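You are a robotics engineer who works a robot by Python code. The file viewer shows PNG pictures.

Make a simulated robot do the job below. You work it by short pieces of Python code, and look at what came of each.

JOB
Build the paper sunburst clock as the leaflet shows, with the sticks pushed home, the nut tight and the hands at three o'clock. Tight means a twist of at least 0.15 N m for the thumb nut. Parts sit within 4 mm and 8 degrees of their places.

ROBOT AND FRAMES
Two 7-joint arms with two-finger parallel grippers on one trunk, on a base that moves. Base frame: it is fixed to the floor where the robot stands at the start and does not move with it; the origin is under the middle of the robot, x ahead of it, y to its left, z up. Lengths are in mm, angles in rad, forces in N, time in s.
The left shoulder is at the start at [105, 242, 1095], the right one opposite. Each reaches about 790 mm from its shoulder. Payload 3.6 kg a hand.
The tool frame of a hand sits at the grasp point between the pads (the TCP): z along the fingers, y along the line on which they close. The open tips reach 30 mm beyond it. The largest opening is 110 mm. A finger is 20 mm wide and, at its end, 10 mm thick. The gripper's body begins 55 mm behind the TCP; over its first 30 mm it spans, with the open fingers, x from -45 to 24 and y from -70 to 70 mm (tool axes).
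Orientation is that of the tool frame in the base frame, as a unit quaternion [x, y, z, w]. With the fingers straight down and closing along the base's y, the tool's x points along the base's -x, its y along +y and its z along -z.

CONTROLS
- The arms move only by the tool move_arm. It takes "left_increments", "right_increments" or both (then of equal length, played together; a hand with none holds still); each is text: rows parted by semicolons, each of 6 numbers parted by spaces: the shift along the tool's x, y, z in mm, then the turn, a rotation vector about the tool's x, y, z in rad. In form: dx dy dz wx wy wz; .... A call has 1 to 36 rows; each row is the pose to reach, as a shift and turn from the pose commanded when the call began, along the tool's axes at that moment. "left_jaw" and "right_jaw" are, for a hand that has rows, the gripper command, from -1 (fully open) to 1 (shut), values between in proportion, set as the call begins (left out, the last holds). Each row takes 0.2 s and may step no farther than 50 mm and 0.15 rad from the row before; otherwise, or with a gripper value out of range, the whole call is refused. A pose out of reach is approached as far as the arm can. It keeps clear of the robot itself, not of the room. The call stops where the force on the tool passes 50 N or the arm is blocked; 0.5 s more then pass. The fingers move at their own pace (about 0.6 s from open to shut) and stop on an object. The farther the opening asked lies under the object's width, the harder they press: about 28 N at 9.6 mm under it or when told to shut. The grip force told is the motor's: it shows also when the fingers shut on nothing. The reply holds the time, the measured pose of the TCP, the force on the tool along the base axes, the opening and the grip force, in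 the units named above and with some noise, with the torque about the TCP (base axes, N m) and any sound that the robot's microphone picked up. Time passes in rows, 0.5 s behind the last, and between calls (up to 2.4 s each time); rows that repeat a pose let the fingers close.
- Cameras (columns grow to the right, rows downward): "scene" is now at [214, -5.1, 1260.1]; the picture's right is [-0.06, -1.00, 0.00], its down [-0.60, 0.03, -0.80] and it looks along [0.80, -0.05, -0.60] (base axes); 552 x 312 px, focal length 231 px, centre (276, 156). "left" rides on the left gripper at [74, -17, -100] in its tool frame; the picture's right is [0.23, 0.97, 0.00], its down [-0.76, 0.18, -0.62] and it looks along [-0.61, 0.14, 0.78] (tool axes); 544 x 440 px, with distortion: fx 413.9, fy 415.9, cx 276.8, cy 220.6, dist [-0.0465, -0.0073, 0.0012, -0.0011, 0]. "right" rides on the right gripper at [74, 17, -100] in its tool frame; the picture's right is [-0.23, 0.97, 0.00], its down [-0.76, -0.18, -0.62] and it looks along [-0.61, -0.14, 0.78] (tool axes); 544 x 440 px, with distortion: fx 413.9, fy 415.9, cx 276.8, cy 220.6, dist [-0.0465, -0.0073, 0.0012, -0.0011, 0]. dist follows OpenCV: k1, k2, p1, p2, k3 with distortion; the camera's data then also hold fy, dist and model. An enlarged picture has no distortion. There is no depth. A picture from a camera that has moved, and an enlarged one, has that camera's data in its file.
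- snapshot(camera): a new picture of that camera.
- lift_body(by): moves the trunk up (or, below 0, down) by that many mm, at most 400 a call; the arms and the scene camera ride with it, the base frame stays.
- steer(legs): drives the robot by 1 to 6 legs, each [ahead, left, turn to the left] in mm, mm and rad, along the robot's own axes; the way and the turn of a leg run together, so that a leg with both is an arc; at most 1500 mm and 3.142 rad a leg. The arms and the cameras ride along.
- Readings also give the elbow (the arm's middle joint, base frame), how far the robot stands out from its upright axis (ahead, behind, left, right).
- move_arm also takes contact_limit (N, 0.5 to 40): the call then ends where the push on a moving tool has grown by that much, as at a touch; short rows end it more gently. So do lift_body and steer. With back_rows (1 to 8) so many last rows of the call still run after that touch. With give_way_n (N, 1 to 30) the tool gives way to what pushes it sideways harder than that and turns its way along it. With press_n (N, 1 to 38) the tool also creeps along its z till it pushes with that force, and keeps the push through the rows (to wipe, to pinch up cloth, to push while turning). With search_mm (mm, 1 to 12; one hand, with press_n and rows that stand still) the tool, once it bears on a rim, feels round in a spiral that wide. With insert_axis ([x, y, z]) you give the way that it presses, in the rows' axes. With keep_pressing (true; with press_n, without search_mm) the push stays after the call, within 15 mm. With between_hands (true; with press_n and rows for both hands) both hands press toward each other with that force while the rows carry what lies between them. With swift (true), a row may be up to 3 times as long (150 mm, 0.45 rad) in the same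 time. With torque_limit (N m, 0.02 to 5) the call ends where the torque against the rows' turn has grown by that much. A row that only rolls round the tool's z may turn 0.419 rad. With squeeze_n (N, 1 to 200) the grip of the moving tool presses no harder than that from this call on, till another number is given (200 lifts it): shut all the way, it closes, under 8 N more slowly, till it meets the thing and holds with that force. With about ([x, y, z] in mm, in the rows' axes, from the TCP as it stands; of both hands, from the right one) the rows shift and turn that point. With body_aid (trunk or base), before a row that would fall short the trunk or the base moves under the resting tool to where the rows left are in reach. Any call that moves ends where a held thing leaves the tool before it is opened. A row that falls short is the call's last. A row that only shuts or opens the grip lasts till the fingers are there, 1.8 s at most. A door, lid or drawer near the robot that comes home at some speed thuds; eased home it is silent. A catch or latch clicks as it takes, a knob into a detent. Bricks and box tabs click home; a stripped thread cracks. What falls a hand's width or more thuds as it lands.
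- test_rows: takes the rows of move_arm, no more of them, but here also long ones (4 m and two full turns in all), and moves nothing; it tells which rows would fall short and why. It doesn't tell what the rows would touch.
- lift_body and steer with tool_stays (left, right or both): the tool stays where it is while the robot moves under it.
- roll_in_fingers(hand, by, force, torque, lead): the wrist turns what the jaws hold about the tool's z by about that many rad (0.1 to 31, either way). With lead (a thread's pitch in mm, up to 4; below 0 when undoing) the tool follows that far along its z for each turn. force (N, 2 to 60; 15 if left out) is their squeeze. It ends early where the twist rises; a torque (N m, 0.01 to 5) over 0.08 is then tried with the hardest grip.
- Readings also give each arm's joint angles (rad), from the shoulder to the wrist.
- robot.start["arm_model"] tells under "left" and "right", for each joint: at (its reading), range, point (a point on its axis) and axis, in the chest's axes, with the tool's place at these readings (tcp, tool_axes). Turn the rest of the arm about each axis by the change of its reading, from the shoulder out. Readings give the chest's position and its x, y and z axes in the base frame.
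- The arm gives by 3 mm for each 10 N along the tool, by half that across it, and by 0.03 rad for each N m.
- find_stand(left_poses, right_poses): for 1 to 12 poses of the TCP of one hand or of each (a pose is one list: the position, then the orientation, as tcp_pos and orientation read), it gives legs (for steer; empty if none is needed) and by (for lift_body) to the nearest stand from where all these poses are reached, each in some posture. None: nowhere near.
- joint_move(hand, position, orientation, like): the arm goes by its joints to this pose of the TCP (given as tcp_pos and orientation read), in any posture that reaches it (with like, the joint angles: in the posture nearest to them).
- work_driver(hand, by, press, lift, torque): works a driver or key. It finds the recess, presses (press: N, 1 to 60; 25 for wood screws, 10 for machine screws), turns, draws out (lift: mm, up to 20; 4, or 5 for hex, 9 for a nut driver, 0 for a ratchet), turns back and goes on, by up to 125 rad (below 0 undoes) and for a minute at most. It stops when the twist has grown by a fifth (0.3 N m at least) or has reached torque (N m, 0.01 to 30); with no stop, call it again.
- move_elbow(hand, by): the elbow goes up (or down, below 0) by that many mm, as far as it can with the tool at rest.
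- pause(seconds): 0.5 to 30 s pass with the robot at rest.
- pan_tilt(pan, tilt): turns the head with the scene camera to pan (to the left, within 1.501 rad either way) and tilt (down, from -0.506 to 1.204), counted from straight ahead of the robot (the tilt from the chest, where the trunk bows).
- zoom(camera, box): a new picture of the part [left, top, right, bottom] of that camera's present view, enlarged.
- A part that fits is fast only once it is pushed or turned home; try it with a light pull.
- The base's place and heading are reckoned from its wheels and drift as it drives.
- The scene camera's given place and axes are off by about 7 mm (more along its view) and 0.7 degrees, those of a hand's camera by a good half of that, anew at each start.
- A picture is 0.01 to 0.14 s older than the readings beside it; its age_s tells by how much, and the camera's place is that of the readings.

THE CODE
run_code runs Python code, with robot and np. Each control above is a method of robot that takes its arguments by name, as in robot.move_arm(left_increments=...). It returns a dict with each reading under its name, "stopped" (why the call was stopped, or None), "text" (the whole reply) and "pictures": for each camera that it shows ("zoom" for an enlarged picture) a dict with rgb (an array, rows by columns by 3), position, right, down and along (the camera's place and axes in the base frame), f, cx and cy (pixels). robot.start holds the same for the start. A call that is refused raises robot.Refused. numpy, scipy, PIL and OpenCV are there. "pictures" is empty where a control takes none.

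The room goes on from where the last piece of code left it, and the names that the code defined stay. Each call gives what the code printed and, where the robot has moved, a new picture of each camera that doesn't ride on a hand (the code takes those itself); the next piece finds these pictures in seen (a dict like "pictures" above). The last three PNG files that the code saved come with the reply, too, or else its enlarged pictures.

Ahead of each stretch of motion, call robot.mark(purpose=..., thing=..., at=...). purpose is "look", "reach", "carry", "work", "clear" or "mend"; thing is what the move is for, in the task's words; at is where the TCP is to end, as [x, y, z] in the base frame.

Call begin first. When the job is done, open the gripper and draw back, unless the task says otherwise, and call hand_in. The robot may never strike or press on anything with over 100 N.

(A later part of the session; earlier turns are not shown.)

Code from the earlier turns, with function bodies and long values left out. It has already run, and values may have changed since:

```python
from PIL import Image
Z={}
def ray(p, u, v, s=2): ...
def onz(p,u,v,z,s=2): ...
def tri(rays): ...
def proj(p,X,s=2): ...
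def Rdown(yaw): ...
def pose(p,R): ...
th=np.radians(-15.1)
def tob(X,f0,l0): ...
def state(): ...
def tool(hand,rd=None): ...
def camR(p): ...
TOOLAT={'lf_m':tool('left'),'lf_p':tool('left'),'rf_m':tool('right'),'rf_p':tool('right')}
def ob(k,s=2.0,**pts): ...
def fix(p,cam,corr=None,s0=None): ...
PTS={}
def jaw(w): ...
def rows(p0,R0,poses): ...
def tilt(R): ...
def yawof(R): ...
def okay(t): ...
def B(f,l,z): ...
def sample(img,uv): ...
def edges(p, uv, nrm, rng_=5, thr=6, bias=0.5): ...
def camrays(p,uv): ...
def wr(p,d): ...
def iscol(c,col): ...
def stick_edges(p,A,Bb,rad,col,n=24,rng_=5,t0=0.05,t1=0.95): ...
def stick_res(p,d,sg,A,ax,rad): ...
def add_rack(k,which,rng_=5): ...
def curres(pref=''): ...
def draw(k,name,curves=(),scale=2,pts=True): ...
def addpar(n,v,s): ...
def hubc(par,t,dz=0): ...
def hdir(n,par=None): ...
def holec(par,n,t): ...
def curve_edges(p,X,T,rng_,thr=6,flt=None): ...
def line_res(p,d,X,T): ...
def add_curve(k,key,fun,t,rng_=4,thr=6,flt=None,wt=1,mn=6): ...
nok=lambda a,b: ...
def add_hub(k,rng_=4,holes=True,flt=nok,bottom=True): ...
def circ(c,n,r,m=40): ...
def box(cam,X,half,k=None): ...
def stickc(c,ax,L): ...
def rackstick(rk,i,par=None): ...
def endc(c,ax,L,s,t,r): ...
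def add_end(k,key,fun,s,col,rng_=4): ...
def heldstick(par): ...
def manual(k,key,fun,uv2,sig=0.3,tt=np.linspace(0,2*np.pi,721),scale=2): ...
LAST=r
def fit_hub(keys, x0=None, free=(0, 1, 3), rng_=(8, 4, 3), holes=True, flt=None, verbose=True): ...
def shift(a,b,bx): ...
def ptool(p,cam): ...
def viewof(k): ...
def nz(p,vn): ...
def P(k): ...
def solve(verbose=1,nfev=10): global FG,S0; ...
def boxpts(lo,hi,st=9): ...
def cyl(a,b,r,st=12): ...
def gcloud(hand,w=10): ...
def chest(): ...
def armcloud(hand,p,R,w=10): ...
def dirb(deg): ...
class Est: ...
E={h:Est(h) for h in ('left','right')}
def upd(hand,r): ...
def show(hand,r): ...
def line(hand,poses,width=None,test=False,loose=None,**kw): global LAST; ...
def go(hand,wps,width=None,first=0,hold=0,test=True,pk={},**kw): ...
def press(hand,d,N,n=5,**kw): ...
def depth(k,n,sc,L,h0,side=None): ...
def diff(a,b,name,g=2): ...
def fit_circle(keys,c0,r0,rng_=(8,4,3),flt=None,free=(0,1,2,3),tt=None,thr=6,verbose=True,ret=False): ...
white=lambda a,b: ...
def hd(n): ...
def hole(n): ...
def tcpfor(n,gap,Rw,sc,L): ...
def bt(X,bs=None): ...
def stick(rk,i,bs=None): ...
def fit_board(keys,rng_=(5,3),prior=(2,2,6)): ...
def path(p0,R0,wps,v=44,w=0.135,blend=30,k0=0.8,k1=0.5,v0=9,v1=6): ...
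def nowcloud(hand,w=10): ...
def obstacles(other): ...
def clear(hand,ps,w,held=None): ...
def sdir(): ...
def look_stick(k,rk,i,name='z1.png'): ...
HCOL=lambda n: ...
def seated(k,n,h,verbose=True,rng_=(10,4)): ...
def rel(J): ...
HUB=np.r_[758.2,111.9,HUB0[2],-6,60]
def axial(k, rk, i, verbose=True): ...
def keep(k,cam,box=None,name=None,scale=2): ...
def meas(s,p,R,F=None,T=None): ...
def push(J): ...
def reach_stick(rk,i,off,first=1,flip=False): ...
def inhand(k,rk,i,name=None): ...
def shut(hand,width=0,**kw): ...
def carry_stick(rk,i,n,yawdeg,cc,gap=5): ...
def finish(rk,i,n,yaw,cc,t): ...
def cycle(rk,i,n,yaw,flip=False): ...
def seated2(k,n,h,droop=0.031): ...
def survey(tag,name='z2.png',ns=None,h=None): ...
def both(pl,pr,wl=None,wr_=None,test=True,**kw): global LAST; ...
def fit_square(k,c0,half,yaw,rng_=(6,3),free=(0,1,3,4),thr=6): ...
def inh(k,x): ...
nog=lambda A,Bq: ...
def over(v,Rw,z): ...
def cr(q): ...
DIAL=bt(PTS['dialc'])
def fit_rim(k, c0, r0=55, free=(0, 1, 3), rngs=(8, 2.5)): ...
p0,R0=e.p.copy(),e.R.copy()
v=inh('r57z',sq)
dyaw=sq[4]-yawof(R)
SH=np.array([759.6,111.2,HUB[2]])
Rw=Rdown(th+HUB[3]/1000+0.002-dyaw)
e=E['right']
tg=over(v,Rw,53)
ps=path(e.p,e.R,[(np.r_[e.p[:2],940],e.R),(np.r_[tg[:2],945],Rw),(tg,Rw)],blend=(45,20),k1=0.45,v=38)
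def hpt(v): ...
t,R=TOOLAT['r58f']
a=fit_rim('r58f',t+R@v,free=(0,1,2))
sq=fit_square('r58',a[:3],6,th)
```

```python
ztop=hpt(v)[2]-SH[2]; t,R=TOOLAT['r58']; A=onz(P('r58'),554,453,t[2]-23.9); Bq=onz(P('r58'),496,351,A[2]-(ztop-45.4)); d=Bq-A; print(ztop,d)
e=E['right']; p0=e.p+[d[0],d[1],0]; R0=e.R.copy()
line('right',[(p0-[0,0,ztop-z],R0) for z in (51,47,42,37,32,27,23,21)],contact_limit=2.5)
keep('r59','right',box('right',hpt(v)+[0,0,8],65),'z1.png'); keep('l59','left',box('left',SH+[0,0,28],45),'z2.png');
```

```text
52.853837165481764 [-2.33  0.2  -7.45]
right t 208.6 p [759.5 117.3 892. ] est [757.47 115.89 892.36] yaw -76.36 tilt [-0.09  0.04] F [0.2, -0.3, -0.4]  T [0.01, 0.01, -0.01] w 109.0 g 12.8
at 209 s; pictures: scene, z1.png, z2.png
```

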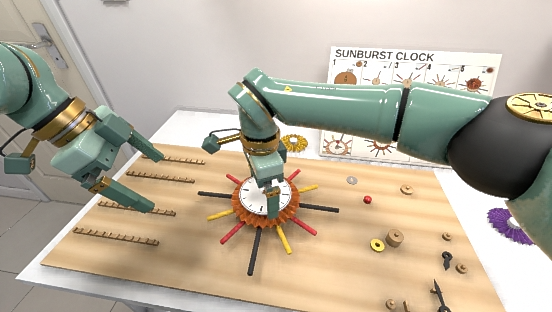

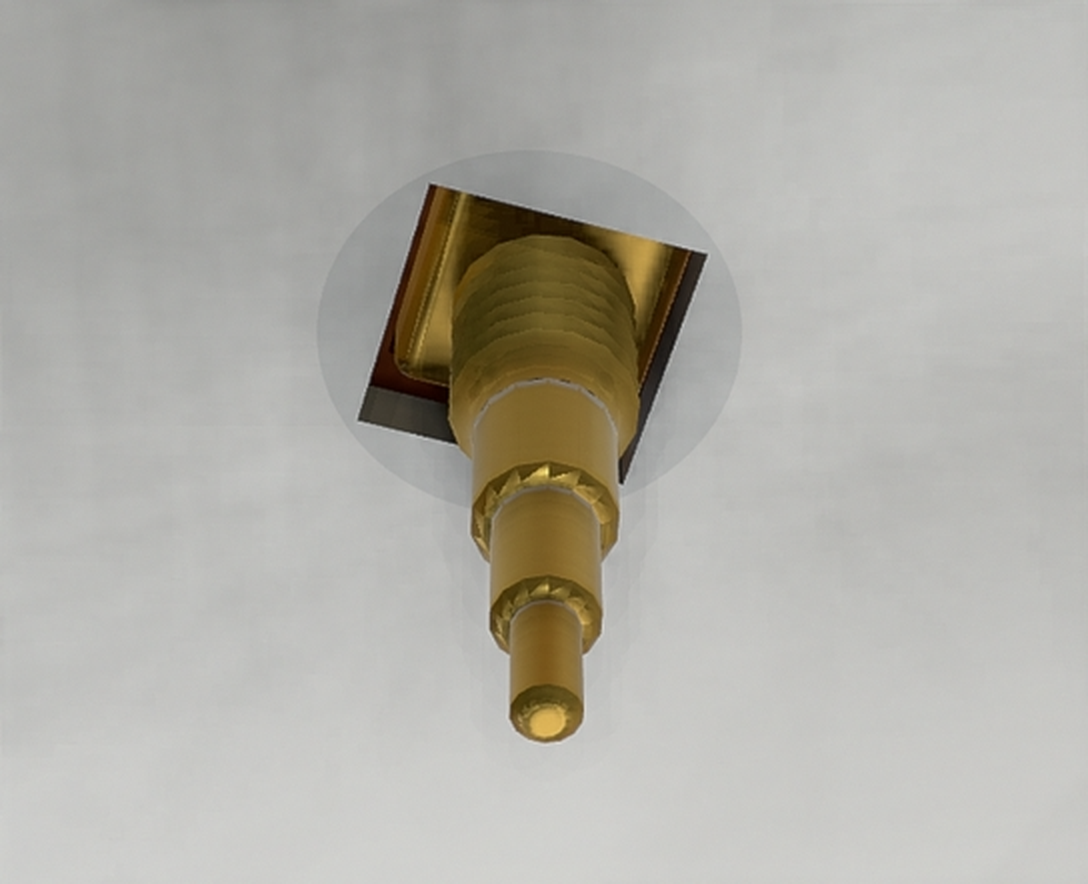

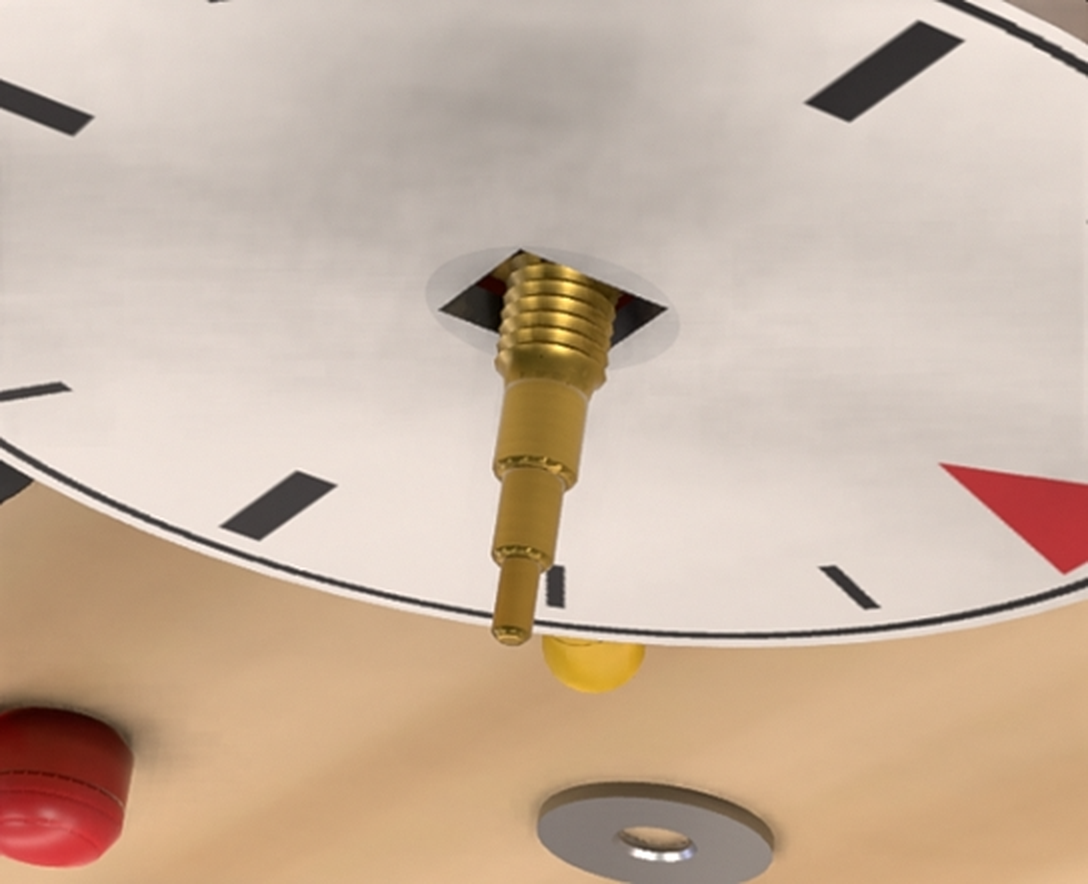

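```python
A,ra=tri([ray(P('r59'),529,338.4),ray(P('l59'),553.5,309)]); Bq,rb=tri([ray(P('r59'),547,722),ray(P('l59'),511,637)]); d=Bq-A; print(A,ra,Bq,rb,'pin - hole',d,tob(d,0,0))
t,R=TOOLAT['r59']; a=onz(P('r59'),529,338.4,t[2]-23.9); dzs=d[2]-(45.4-16)
print('shoulder below the dial top',dzs)
for q in [(440,215),(398,345),(405,376),(445,386),(686,255),(643,365)]:
    print(q,[tob(onz(P('r59'),*q,a[2]+h)-a,0,0)[:2] for h in (dzs-0.3,dzs-1.3)])
```

```text
[758.5  109.78 864.44] [0.57, 0.57] [759.2  108.19 889.41] [0.62, 0.62] pin - hole [ 0.7  -1.59 24.97] [ 1.09 -1.35 24.97]
shoulder below the dial top -4.430730720447649
(440, 215) [array([-4.54,  2.08]), array([-4.41,  1.52])]
(398, 345) [array([-4.65, -4.71]), array([-4.52, -5.32])]
(405, 376) [array([-3.95, -6.18]), array([-3.82, -6.8 ])]
(445, 386) [array([-2.11, -6.2 ]), array([-1.96, -6.83])]
(686, 255) [array([6.19, 3.05]), array([6.4, 2.5])]
(643, 365) [array([ 6.03, -2.78]), array([ 6.24, -3.38])]
at 209 s; pictures: none, as the robot has not moved
```

```python
e=E['right']; p0=e.p+B(0.8,-0.9,-0.8)
line('right',[(p0,e.R)])
keep('r60','right',box('right',hpt(v),45)); im=np.clip((Z['r60']['rgb']/255.)**0.6*255,0,255); Image.fromarray(im.astype(np.uint8)).resize((1088,884),Image.BICUBIC).save('z1.png')
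keep('l60','left',box('left',SH+[0,0,28],45),'z2.png');
```

```text
right t 209.0 p [759.2 115.8 890.3] est [758.27 114.87 891.42] yaw -76.38 tilt [-0.11  0.05] F [-0.6, 0.5, 0.0]  T [0.02, 0.01, -0.02] w 109.0 g 13.6
at 209 s; pictures: scene, z1.png, z2.png
```

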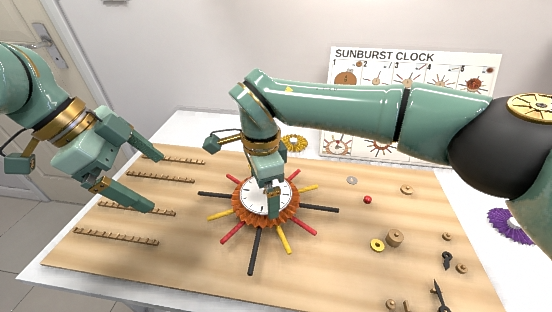

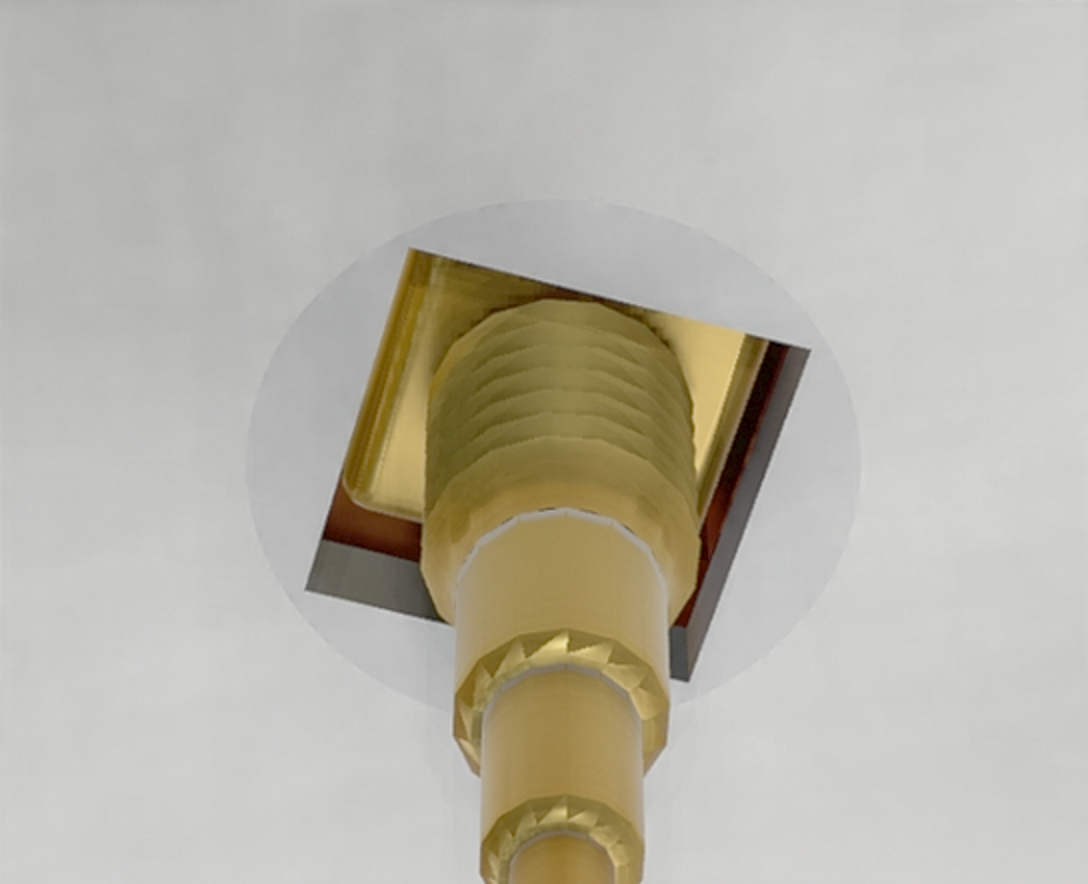

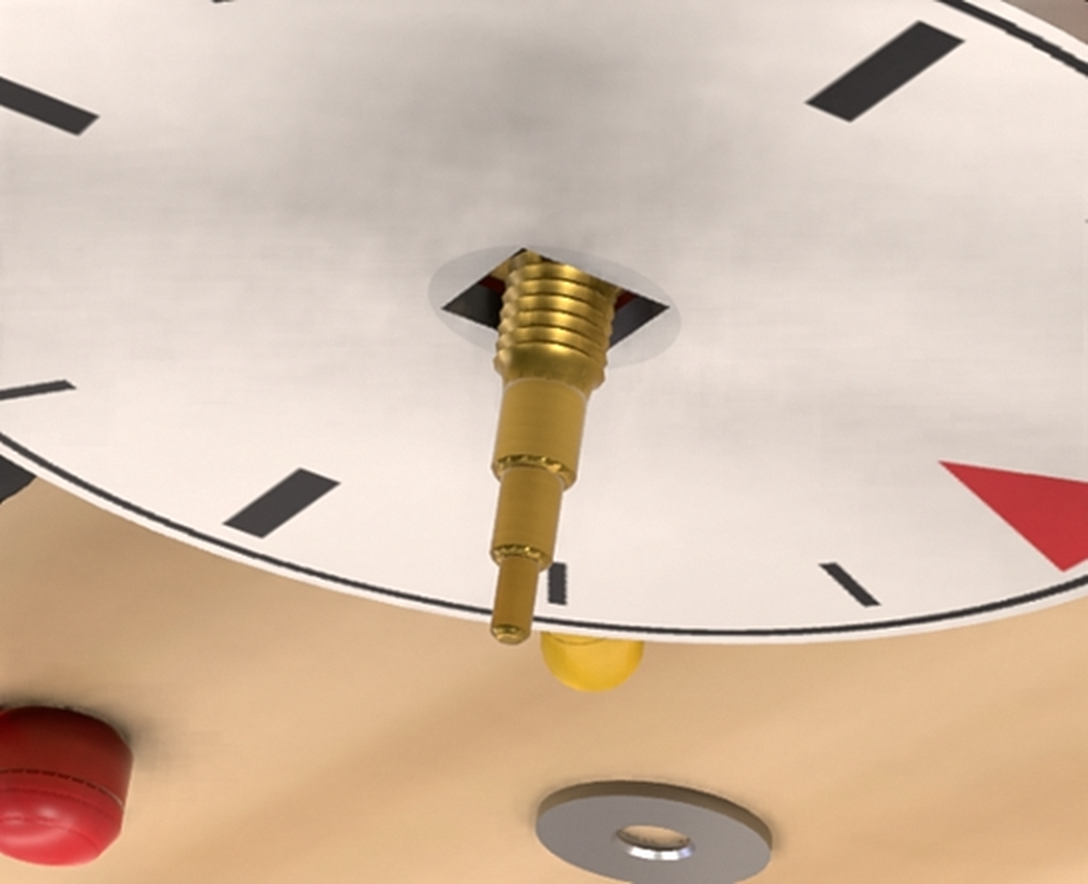

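```python
t,R=TOOLAT['r60']; sq=fit_square('r60',onz(P('r60'),552,468,t[2]-23.9),6,th,rng_=(4,3),free=(0,1,4)); a=sq[:3]
for q in [(350,462),(347,485),(372,509),(418,521),(768,342),(705,505)]:
    print(q,[tob(onz(P('r60'),*q,a[2]+h)-a,0,0)[:2] for h in (-3.6,-4.2)])
for q in [(327,540),(418,562),(785,346),(690,627)]: print('wall foot',q,[tob(onz(P('r60'),*q,a[2]+h)-a,0,0)[:2] for h in (-3,)])
```

```text
square [759.59 110.36 867.99   6.  ] yaw rel board -0.35 n 45 med 0.008
(350, 462) [array([-5.36, -3.48]), array([-5.29, -3.84])]
(347, 485) [array([-5.25, -4.29]), array([-5.17, -4.65])]
(372, 509) [array([-4.31, -4.91]), array([-4.23, -5.28])]
(418, 521) [array([-2.86, -4.94]), array([-2.77, -5.32])]
(768, 342) [array([5.52, 3.87]), array([5.64, 3.54])]
(705, 505) [array([ 5.36, -2.05]), array([ 5.49, -2.41])]
wall foot (327, 540) [array([-5.43, -5.97])]
wall foot (418, 562) [array([-2.57, -5.99])]
wall foot (785, 346) [array([5.91, 4.2 ])]
wall foot (690, 627) [array([ 6.07, -6.02])]
at 209 s; pictures: none, as the robot has not moved
```

```python
e=E['right']; p0=e.p+B(0.05,0.25,0); R0=e.R.copy()
line('right',[(p0-[0,0,z],R0) for z in (0.3,1.2,2.2,3.2,4.0,4.6,5.2)],contact_limit=2.5)
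keep('r61','right',box('right',hpt(v),45),'z1.png'); keep('l61','left',box('left',SH+[0,0,20],100),'z2.png');
```

```text
right t 210.6 p [757.5 115.3 888.7] est [758.12 115.19 888.59] yaw -76.38 tilt [-0.12  0.06] F [0.7, 0.4, 0.0]  T [0.01, 0.0, -0.02] w 109.0 g 13.4
    ["stopped in row 6 (right hand): the force on the tool changed by as much as was asked; the commanded pose now lies on the row's line, as far along as the tool got"]
at 211 s; pictures: scene, z1.png, z2.png
```

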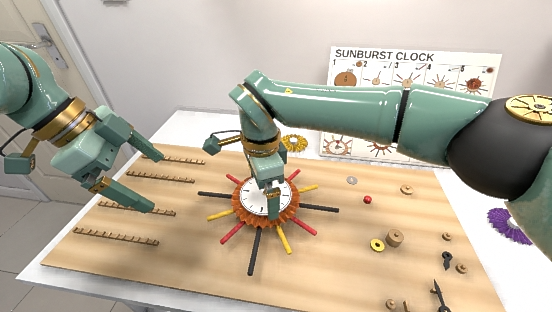

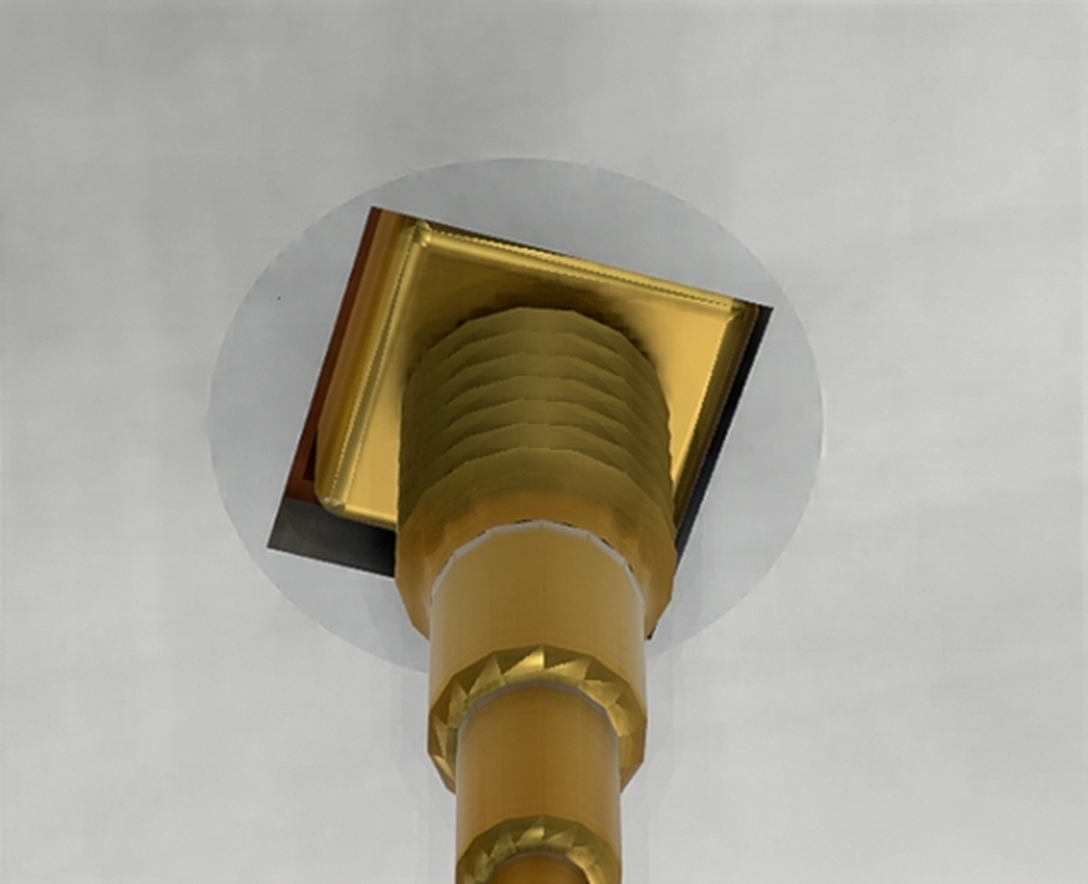

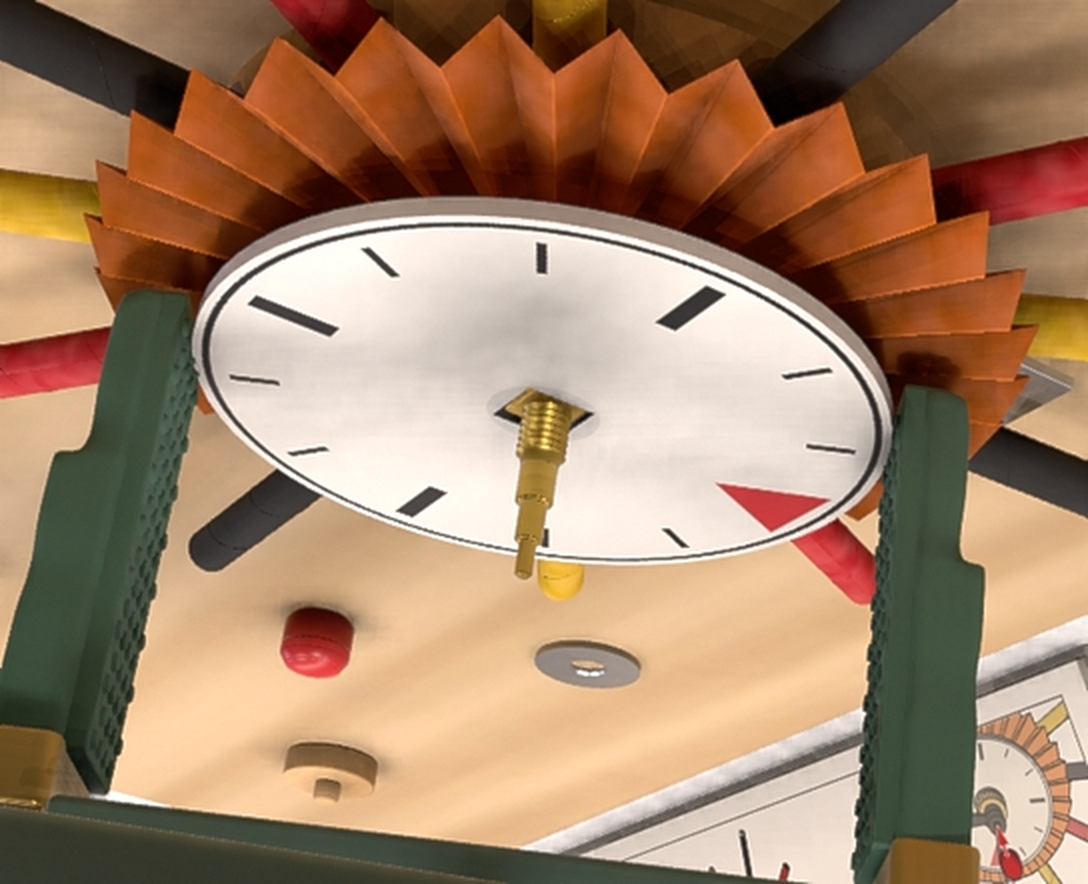

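```python
WASH=bt(PTS['washer']); e=E['right']; p0,R0=e.p.copy(),e.R.copy(); xm=-R0[:,0]*[1,1,0]
Rv=Rdown(yawof(R0)); gW=np.r_[WASH[:2],840.8]
ps=[(p0,R0)]+[(p0+xm*d,R0) for d in (6,14,24)]+path(p0+xm*24,R0,[(p0+xm*42+[0,0,45],R0),(gW+[0,0,75],Rv),(gW+[0,0,38],Rv)],blend=(25,35),v0=14)
print(len(ps),clear('right',ps,110))
robot.mark(purpose='clear',thing='dial',at=(p0+xm*42+[0,0,45]).tolist())
line('right',ps[:10],width=110,test=True) if False else None
line('right',ps,width=110,test=True,squeeze_n=200)
keep('r62','right',box('right',WASH,70),'z1.png'); keep('l62','left',box('left',SH+[0,0,20],100),'z2.png'); keep('s62','scene',[150,145,390,281],'z3.png');
```

```text
13 [75. 11.  0.]
right t 213.7 p [ 818.9 -113.3  877.2] est [ 819.41 -113.78  878.43] yaw -76.39 tilt [0.01 0.1 ] F [0.3, 0.8, -0.8]  T [-0.02, 0.01, -0.03] w 110.1 g 0.1
at 214 s; pictures: scene, z1.png, z2.png, z3.png
```

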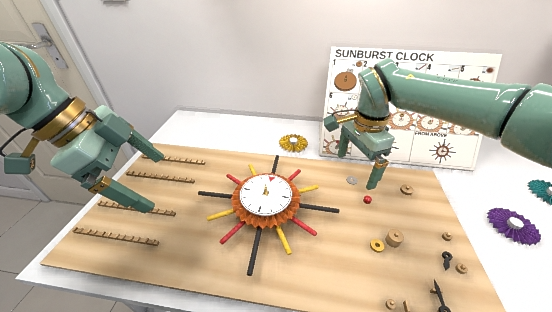

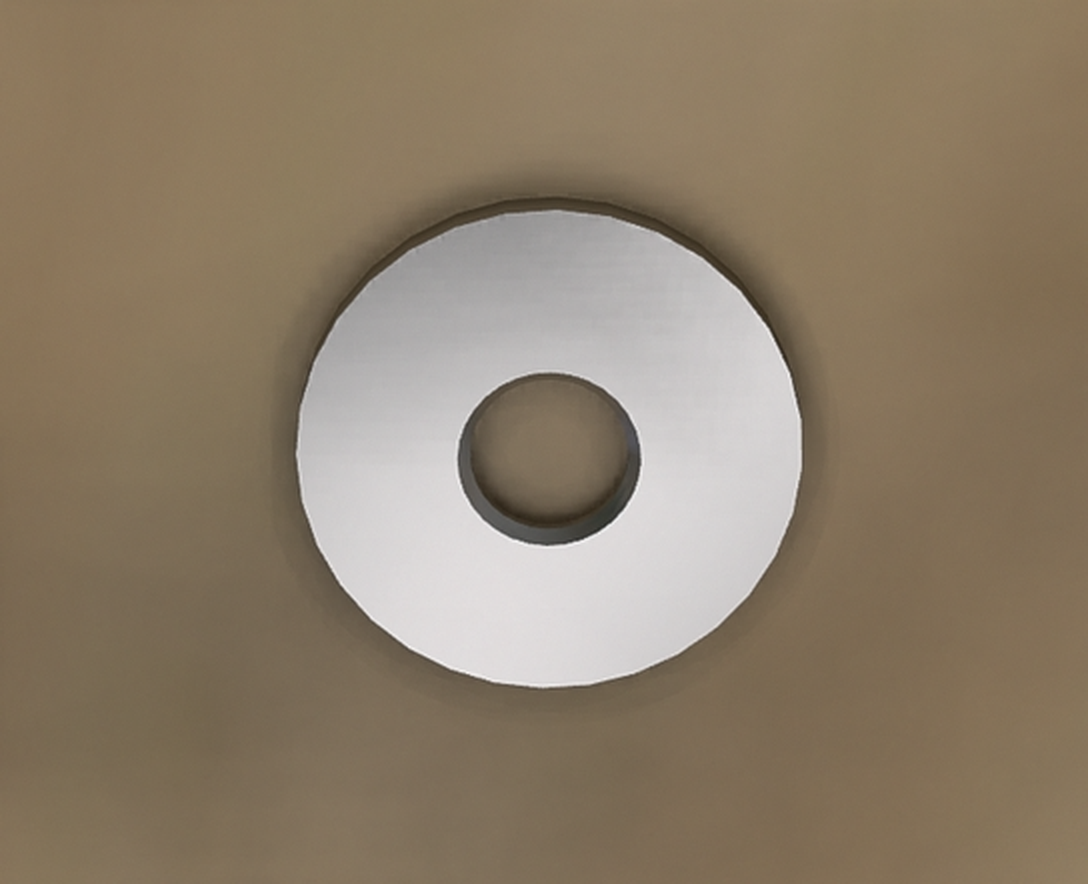

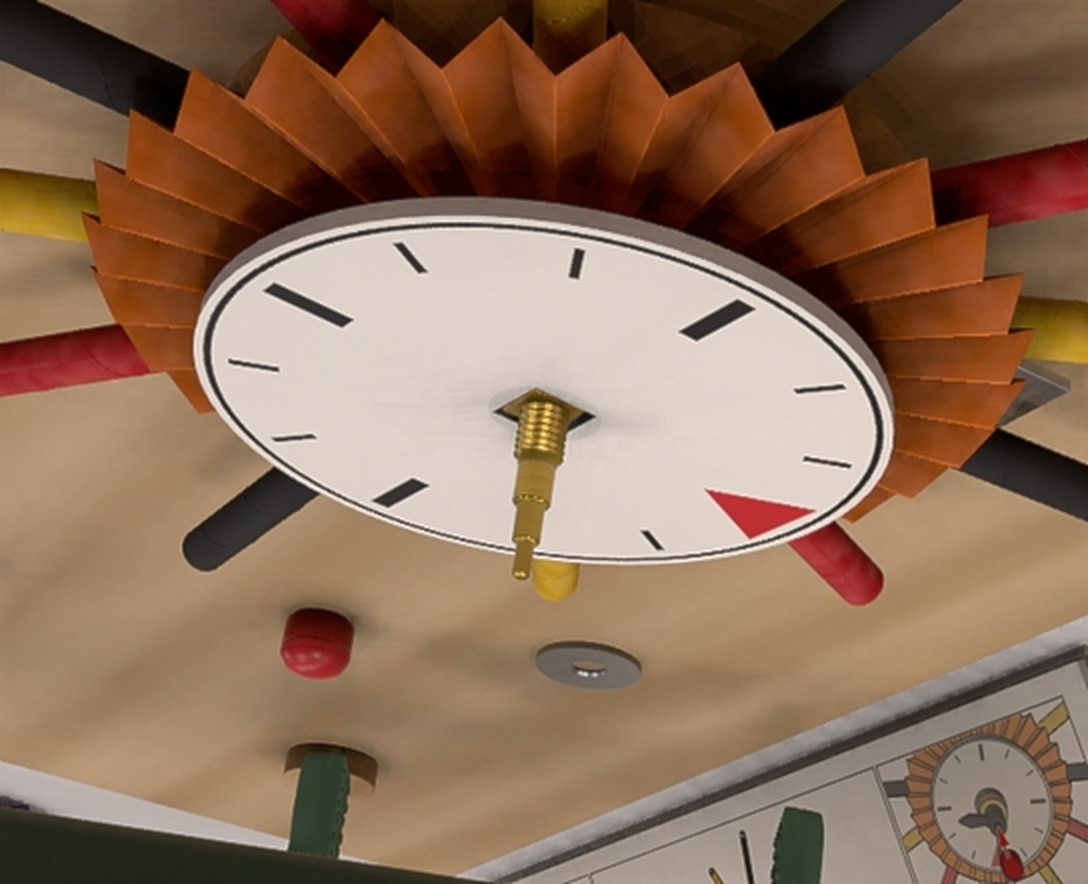

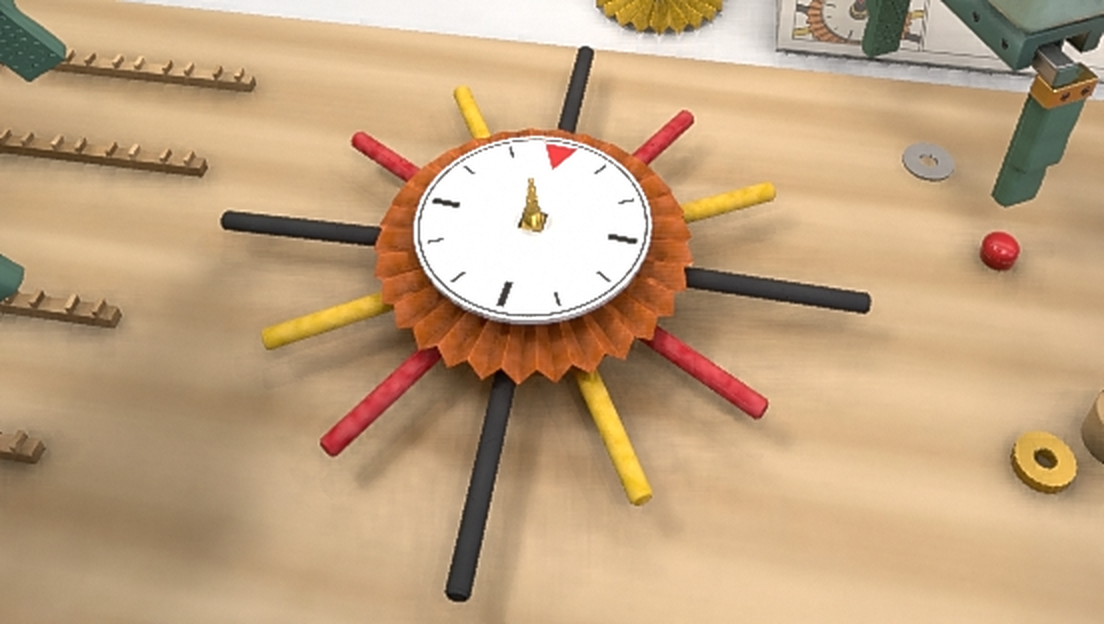

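```python
for z in (812,813,814): a=fit_circle(['r62'],onz(P('r62'),549,458,z),14.7,free=(0,1,3),rng_=(8,3)); b=fit_circle(['r62'],a[:3],5.3,free=(0,1,3),rng_=(4,2),verbose=False); print(b)
keep('s62w','scene',box('scene',WASH,46)); fit_circle(['s62w'],WASH,14.7,free=(0,1,3),rng_=(5,3))
def dial_yaw(k,c):
    p=P(k); g=np.arange(-54,54,0.2); X,Y=np.meshgrid(g,g); W=c+X[...,None]*dirb(0)+Y[...,None]*dirb(90); im=sample(p['rgb'].astype(float),proj(p,W.reshape(-1,3),1).reshape(X.shape+(2,)))
    r=np.hypot(X,Y); a=np.arctan2(Y,X); dark=(im[...,1]<120)&(r>38)&(r<48); out=[]
    for q in range(4):
        m=dark&(np.abs((a-q*np.pi/2+np.pi)%(2*np.pi)-np.pi)<0.25); out.append(np.degrees(np.mean((a[m]-q*np.pi/2+np.pi)%(2*np.pi)-np.pi)) if m.sum()>50 else np.nan)
    return np.round(out,2)
keep('s62d','scene',[210,165,324,229]); dl=fit_rim('s62d',SH+[0,0,16.5],free=(0,1)); print('dial yaw',dial_yaw('s62d',dl[:3]))
```

```text
circle [ 820.43 -115.63  812.     14.18] n 123 med 0.02
[ 820.42 -115.63  812.      5.14]
circle [ 820.41 -115.18  813.     14.09] n 123 med 0.02
[ 820.41 -115.18  813.      5.11]
circle [ 820.4  -114.73  814.     14.01] n 123 med 0.02
[ 820.4  -114.73  814.      5.08]
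circle [ 820.41 -114.9   813.34   14.  ] n 123 med 0.04
rim [759.03 111.72 863.99  55.  ] n 180 med 0.16
dial yaw [-6.54 -6.32 -5.8  -6.14]
at 214 s; pictures: 559_zoom.png, 560_zoom.png
```

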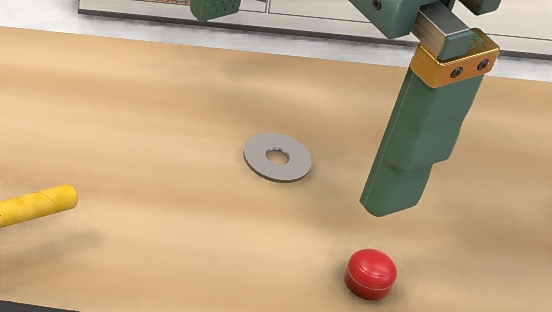

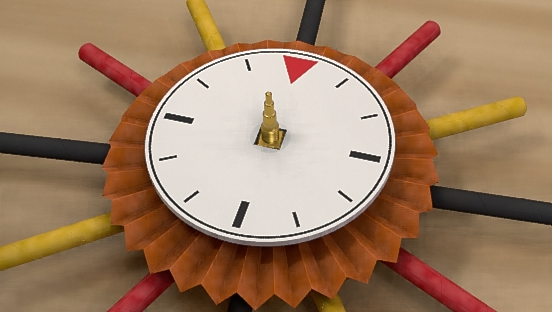

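```python
a=fit_circle(['r62'],onz(P('r62'),549,458,813.9),14,free=(0,1,2),rng_=(6,3)); v=inh('r62',a); e=E['right']; R0=e.R.copy()
g=e.p+R0@(v-np.array([-0.4,-0.3,28.0])); print(g)
robot.mark(purpose='reach',thing='washer',at=g.tolist())
go('right',[(g+[0,0,3.5],R0)],width=40,pk=dict(v=12,k1=0.4))
keep('r63','right',box('right',WASH,90),'z1.png'); a=fit_circle(['r63'],a[:3],14,free=(0,1,2),rng_=(25,8,3),flt=nog); v=inh('r63',a)
```

```text
circle [ 820.4  -114.69  814.1    14.  ] n 123 med 0.02
   in tool [-1.81  1.64 65.11]
[ 821.57 -114.69  841.32]
right t 214.8 p [ 820.6 -113.9  844.3] est [ 821.41 -114.65  844.47] yaw -76.36 tilt [0.01 0.07] F [-0.9, -0.4, -0.3]  T [0.0, 0.01, -0.02] w 40.2 g 0.1
circle [ 821.43 -114.74  812.06   14.  ] n 123 med 0.02
   in tool [ 0.53 -0.17 31.68]
at 215 s; pictures: scene, z1.png
```

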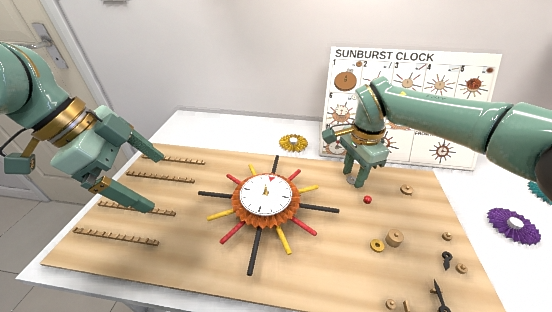

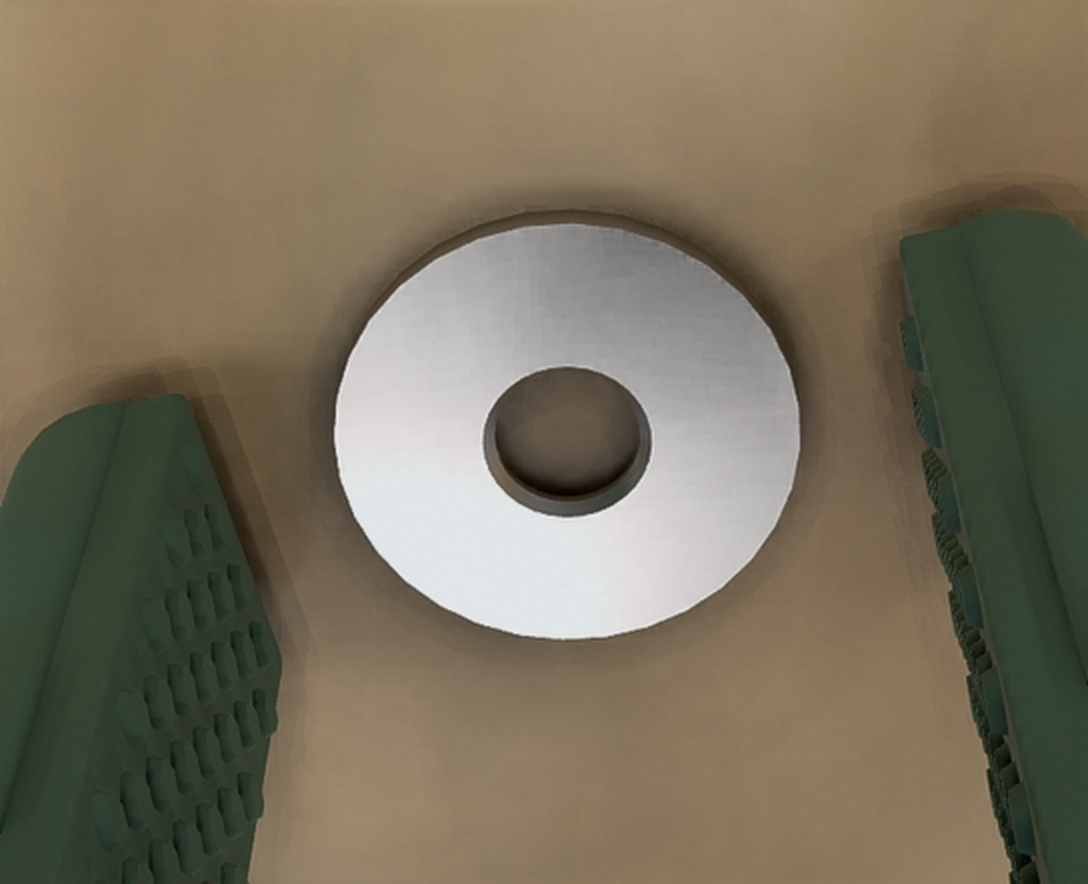

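```python
r=press('right',[0,0,-1],2.5,n=6)
keep('r64','right',box('right',WASH,90)); a=fit_circle(['r64'],hpt(np.array([0.5,-0.2,28.2])),14,free=(0,1,2),rng_=(25,8,3),flt=nog); v=inh('r64',a)
```

```text
right t 216.2 p [ 821.4 -115.   841.1] est [ 821.37 -114.72  840.1 ] yaw -76.35 tilt [0.01 0.05] F [1.1, -1.0, 3.6] [0.22, -0.32, 0.89] T [-0.01, 0.04, 0.03] w 40.2 g 0.1
circle [ 821.07 -115.04  813.34   14.  ] n 123 med 0.02
   in tool [ 0.62 -0.68 28.08]
at 216 s; pictures: scene, 570_zoom.png
```

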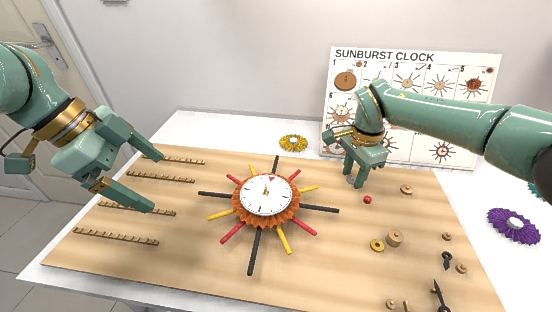

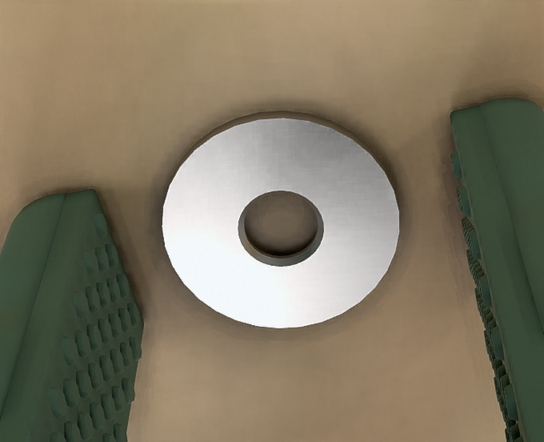

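```python
shut('right',squeeze_n=14); assert 25<LAST['right_grip_width']<29
keep('r65','right',box('right',WASH,90)); a=fit_circle(['r65'],hpt(np.array([0.5,0,28.2])),14,free=(0,1,2),rng_=(12,6,3),flt=nog); v=inh('r65',a)
assert abs(v[2]-28.1)<0.8
SH=np.array([759.0,111.4,HUB[2]]); e=E['right']; Rw=Rdown(th-np.radians(66)); tg=over(v,Rw,52)
ps=path(e.p,e.R,[(np.r_[e.p[:2],935],e.R),(np.r_[tg[:2],950],Rw),(tg,Rw)],blend=(55,20),k1=0.45)
print(len(ps),clear('right',ps,28))
robot.mark(purpose='carry',thing='washer',at=over(v,Rw,18.5).tolist())
line('right',ps,test=True)
keep('r66','right',box('right',hpt(v),90),'z1.png'); keep('l66','left',box('left',SH+[0,0,45],45),'z2.png');
```

```text
right t 217.2 p [ 821.2 -114.7  841.1] est [ 821.5  -114.75  840.1 ] yaw -76.35 tilt [0.02 0.05] F [-1.7, -0.5, 4.2] [0.08, -0.68, 4.15] T [0.03, 0.04, 0.0] w 26.9 g 12.9
circle [ 821.68 -115.01  813.38   14.  ] n 107 med 0.01
   in tool [ 0.22  0.05 28.12]
11 [86.  9.  5.]
right t 219.8 p [759.1 111.6 927.2] est [758.9  110.93 928.05] yaw -80.97 tilt [0.1  0.06] F [-0.5, -1.2, 0.8]  T [0.0, -0.01, -0.04] w 26.9 g 12.9
at 220 s; pictures: scene, z1.png, z2.png
```

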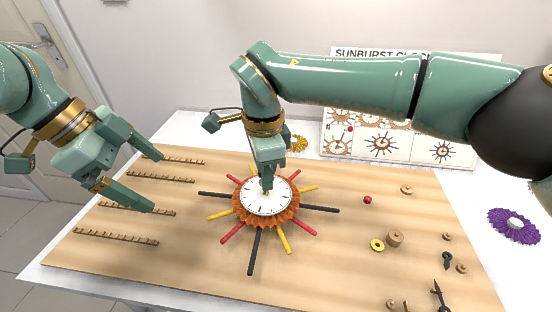

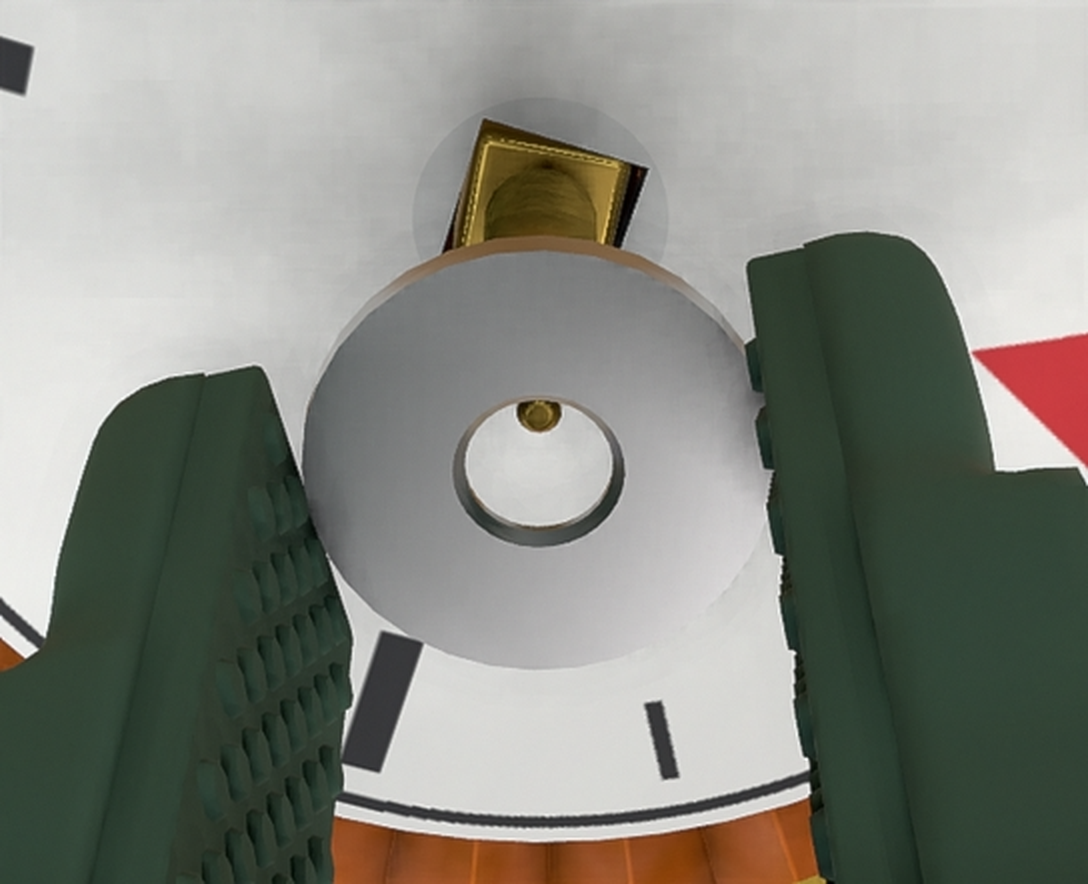

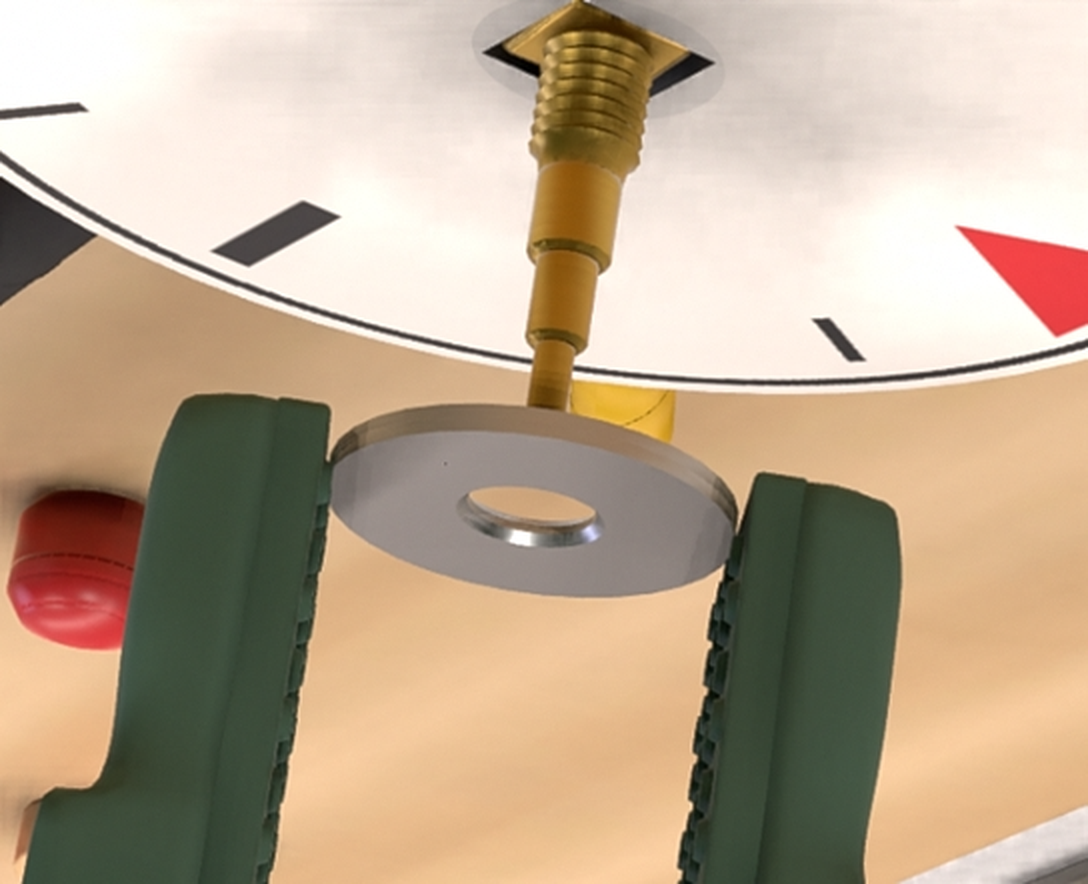

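```python
ztop=hpt(v)[2]-SH[2]; e=E['right']; p0=e.p.copy(); R0=e.R.copy()
line('right',[(p0-[0,0,ztop-z],R0) for z in (49,44,39,34,31,29.5)],contact_limit=2)
keep('r67','right',box('right',hpt(v)+[0,0,6],60),'z1.png'); keep('l67','left',box('left',SH+[0,0,32],45),'z2.png');
```

```text
right t 221.4 p [760.2 111.9 904.6] est [758.93 110.97 904.82] yaw -80.93 tilt [0.13 0.1 ] F [-1.0, 0.0, 0.3]  T [0.02, 0.0, 0.0] w 26.9 g 12.9
at 221 s; pictures: scene, z1.png, z2.png
```

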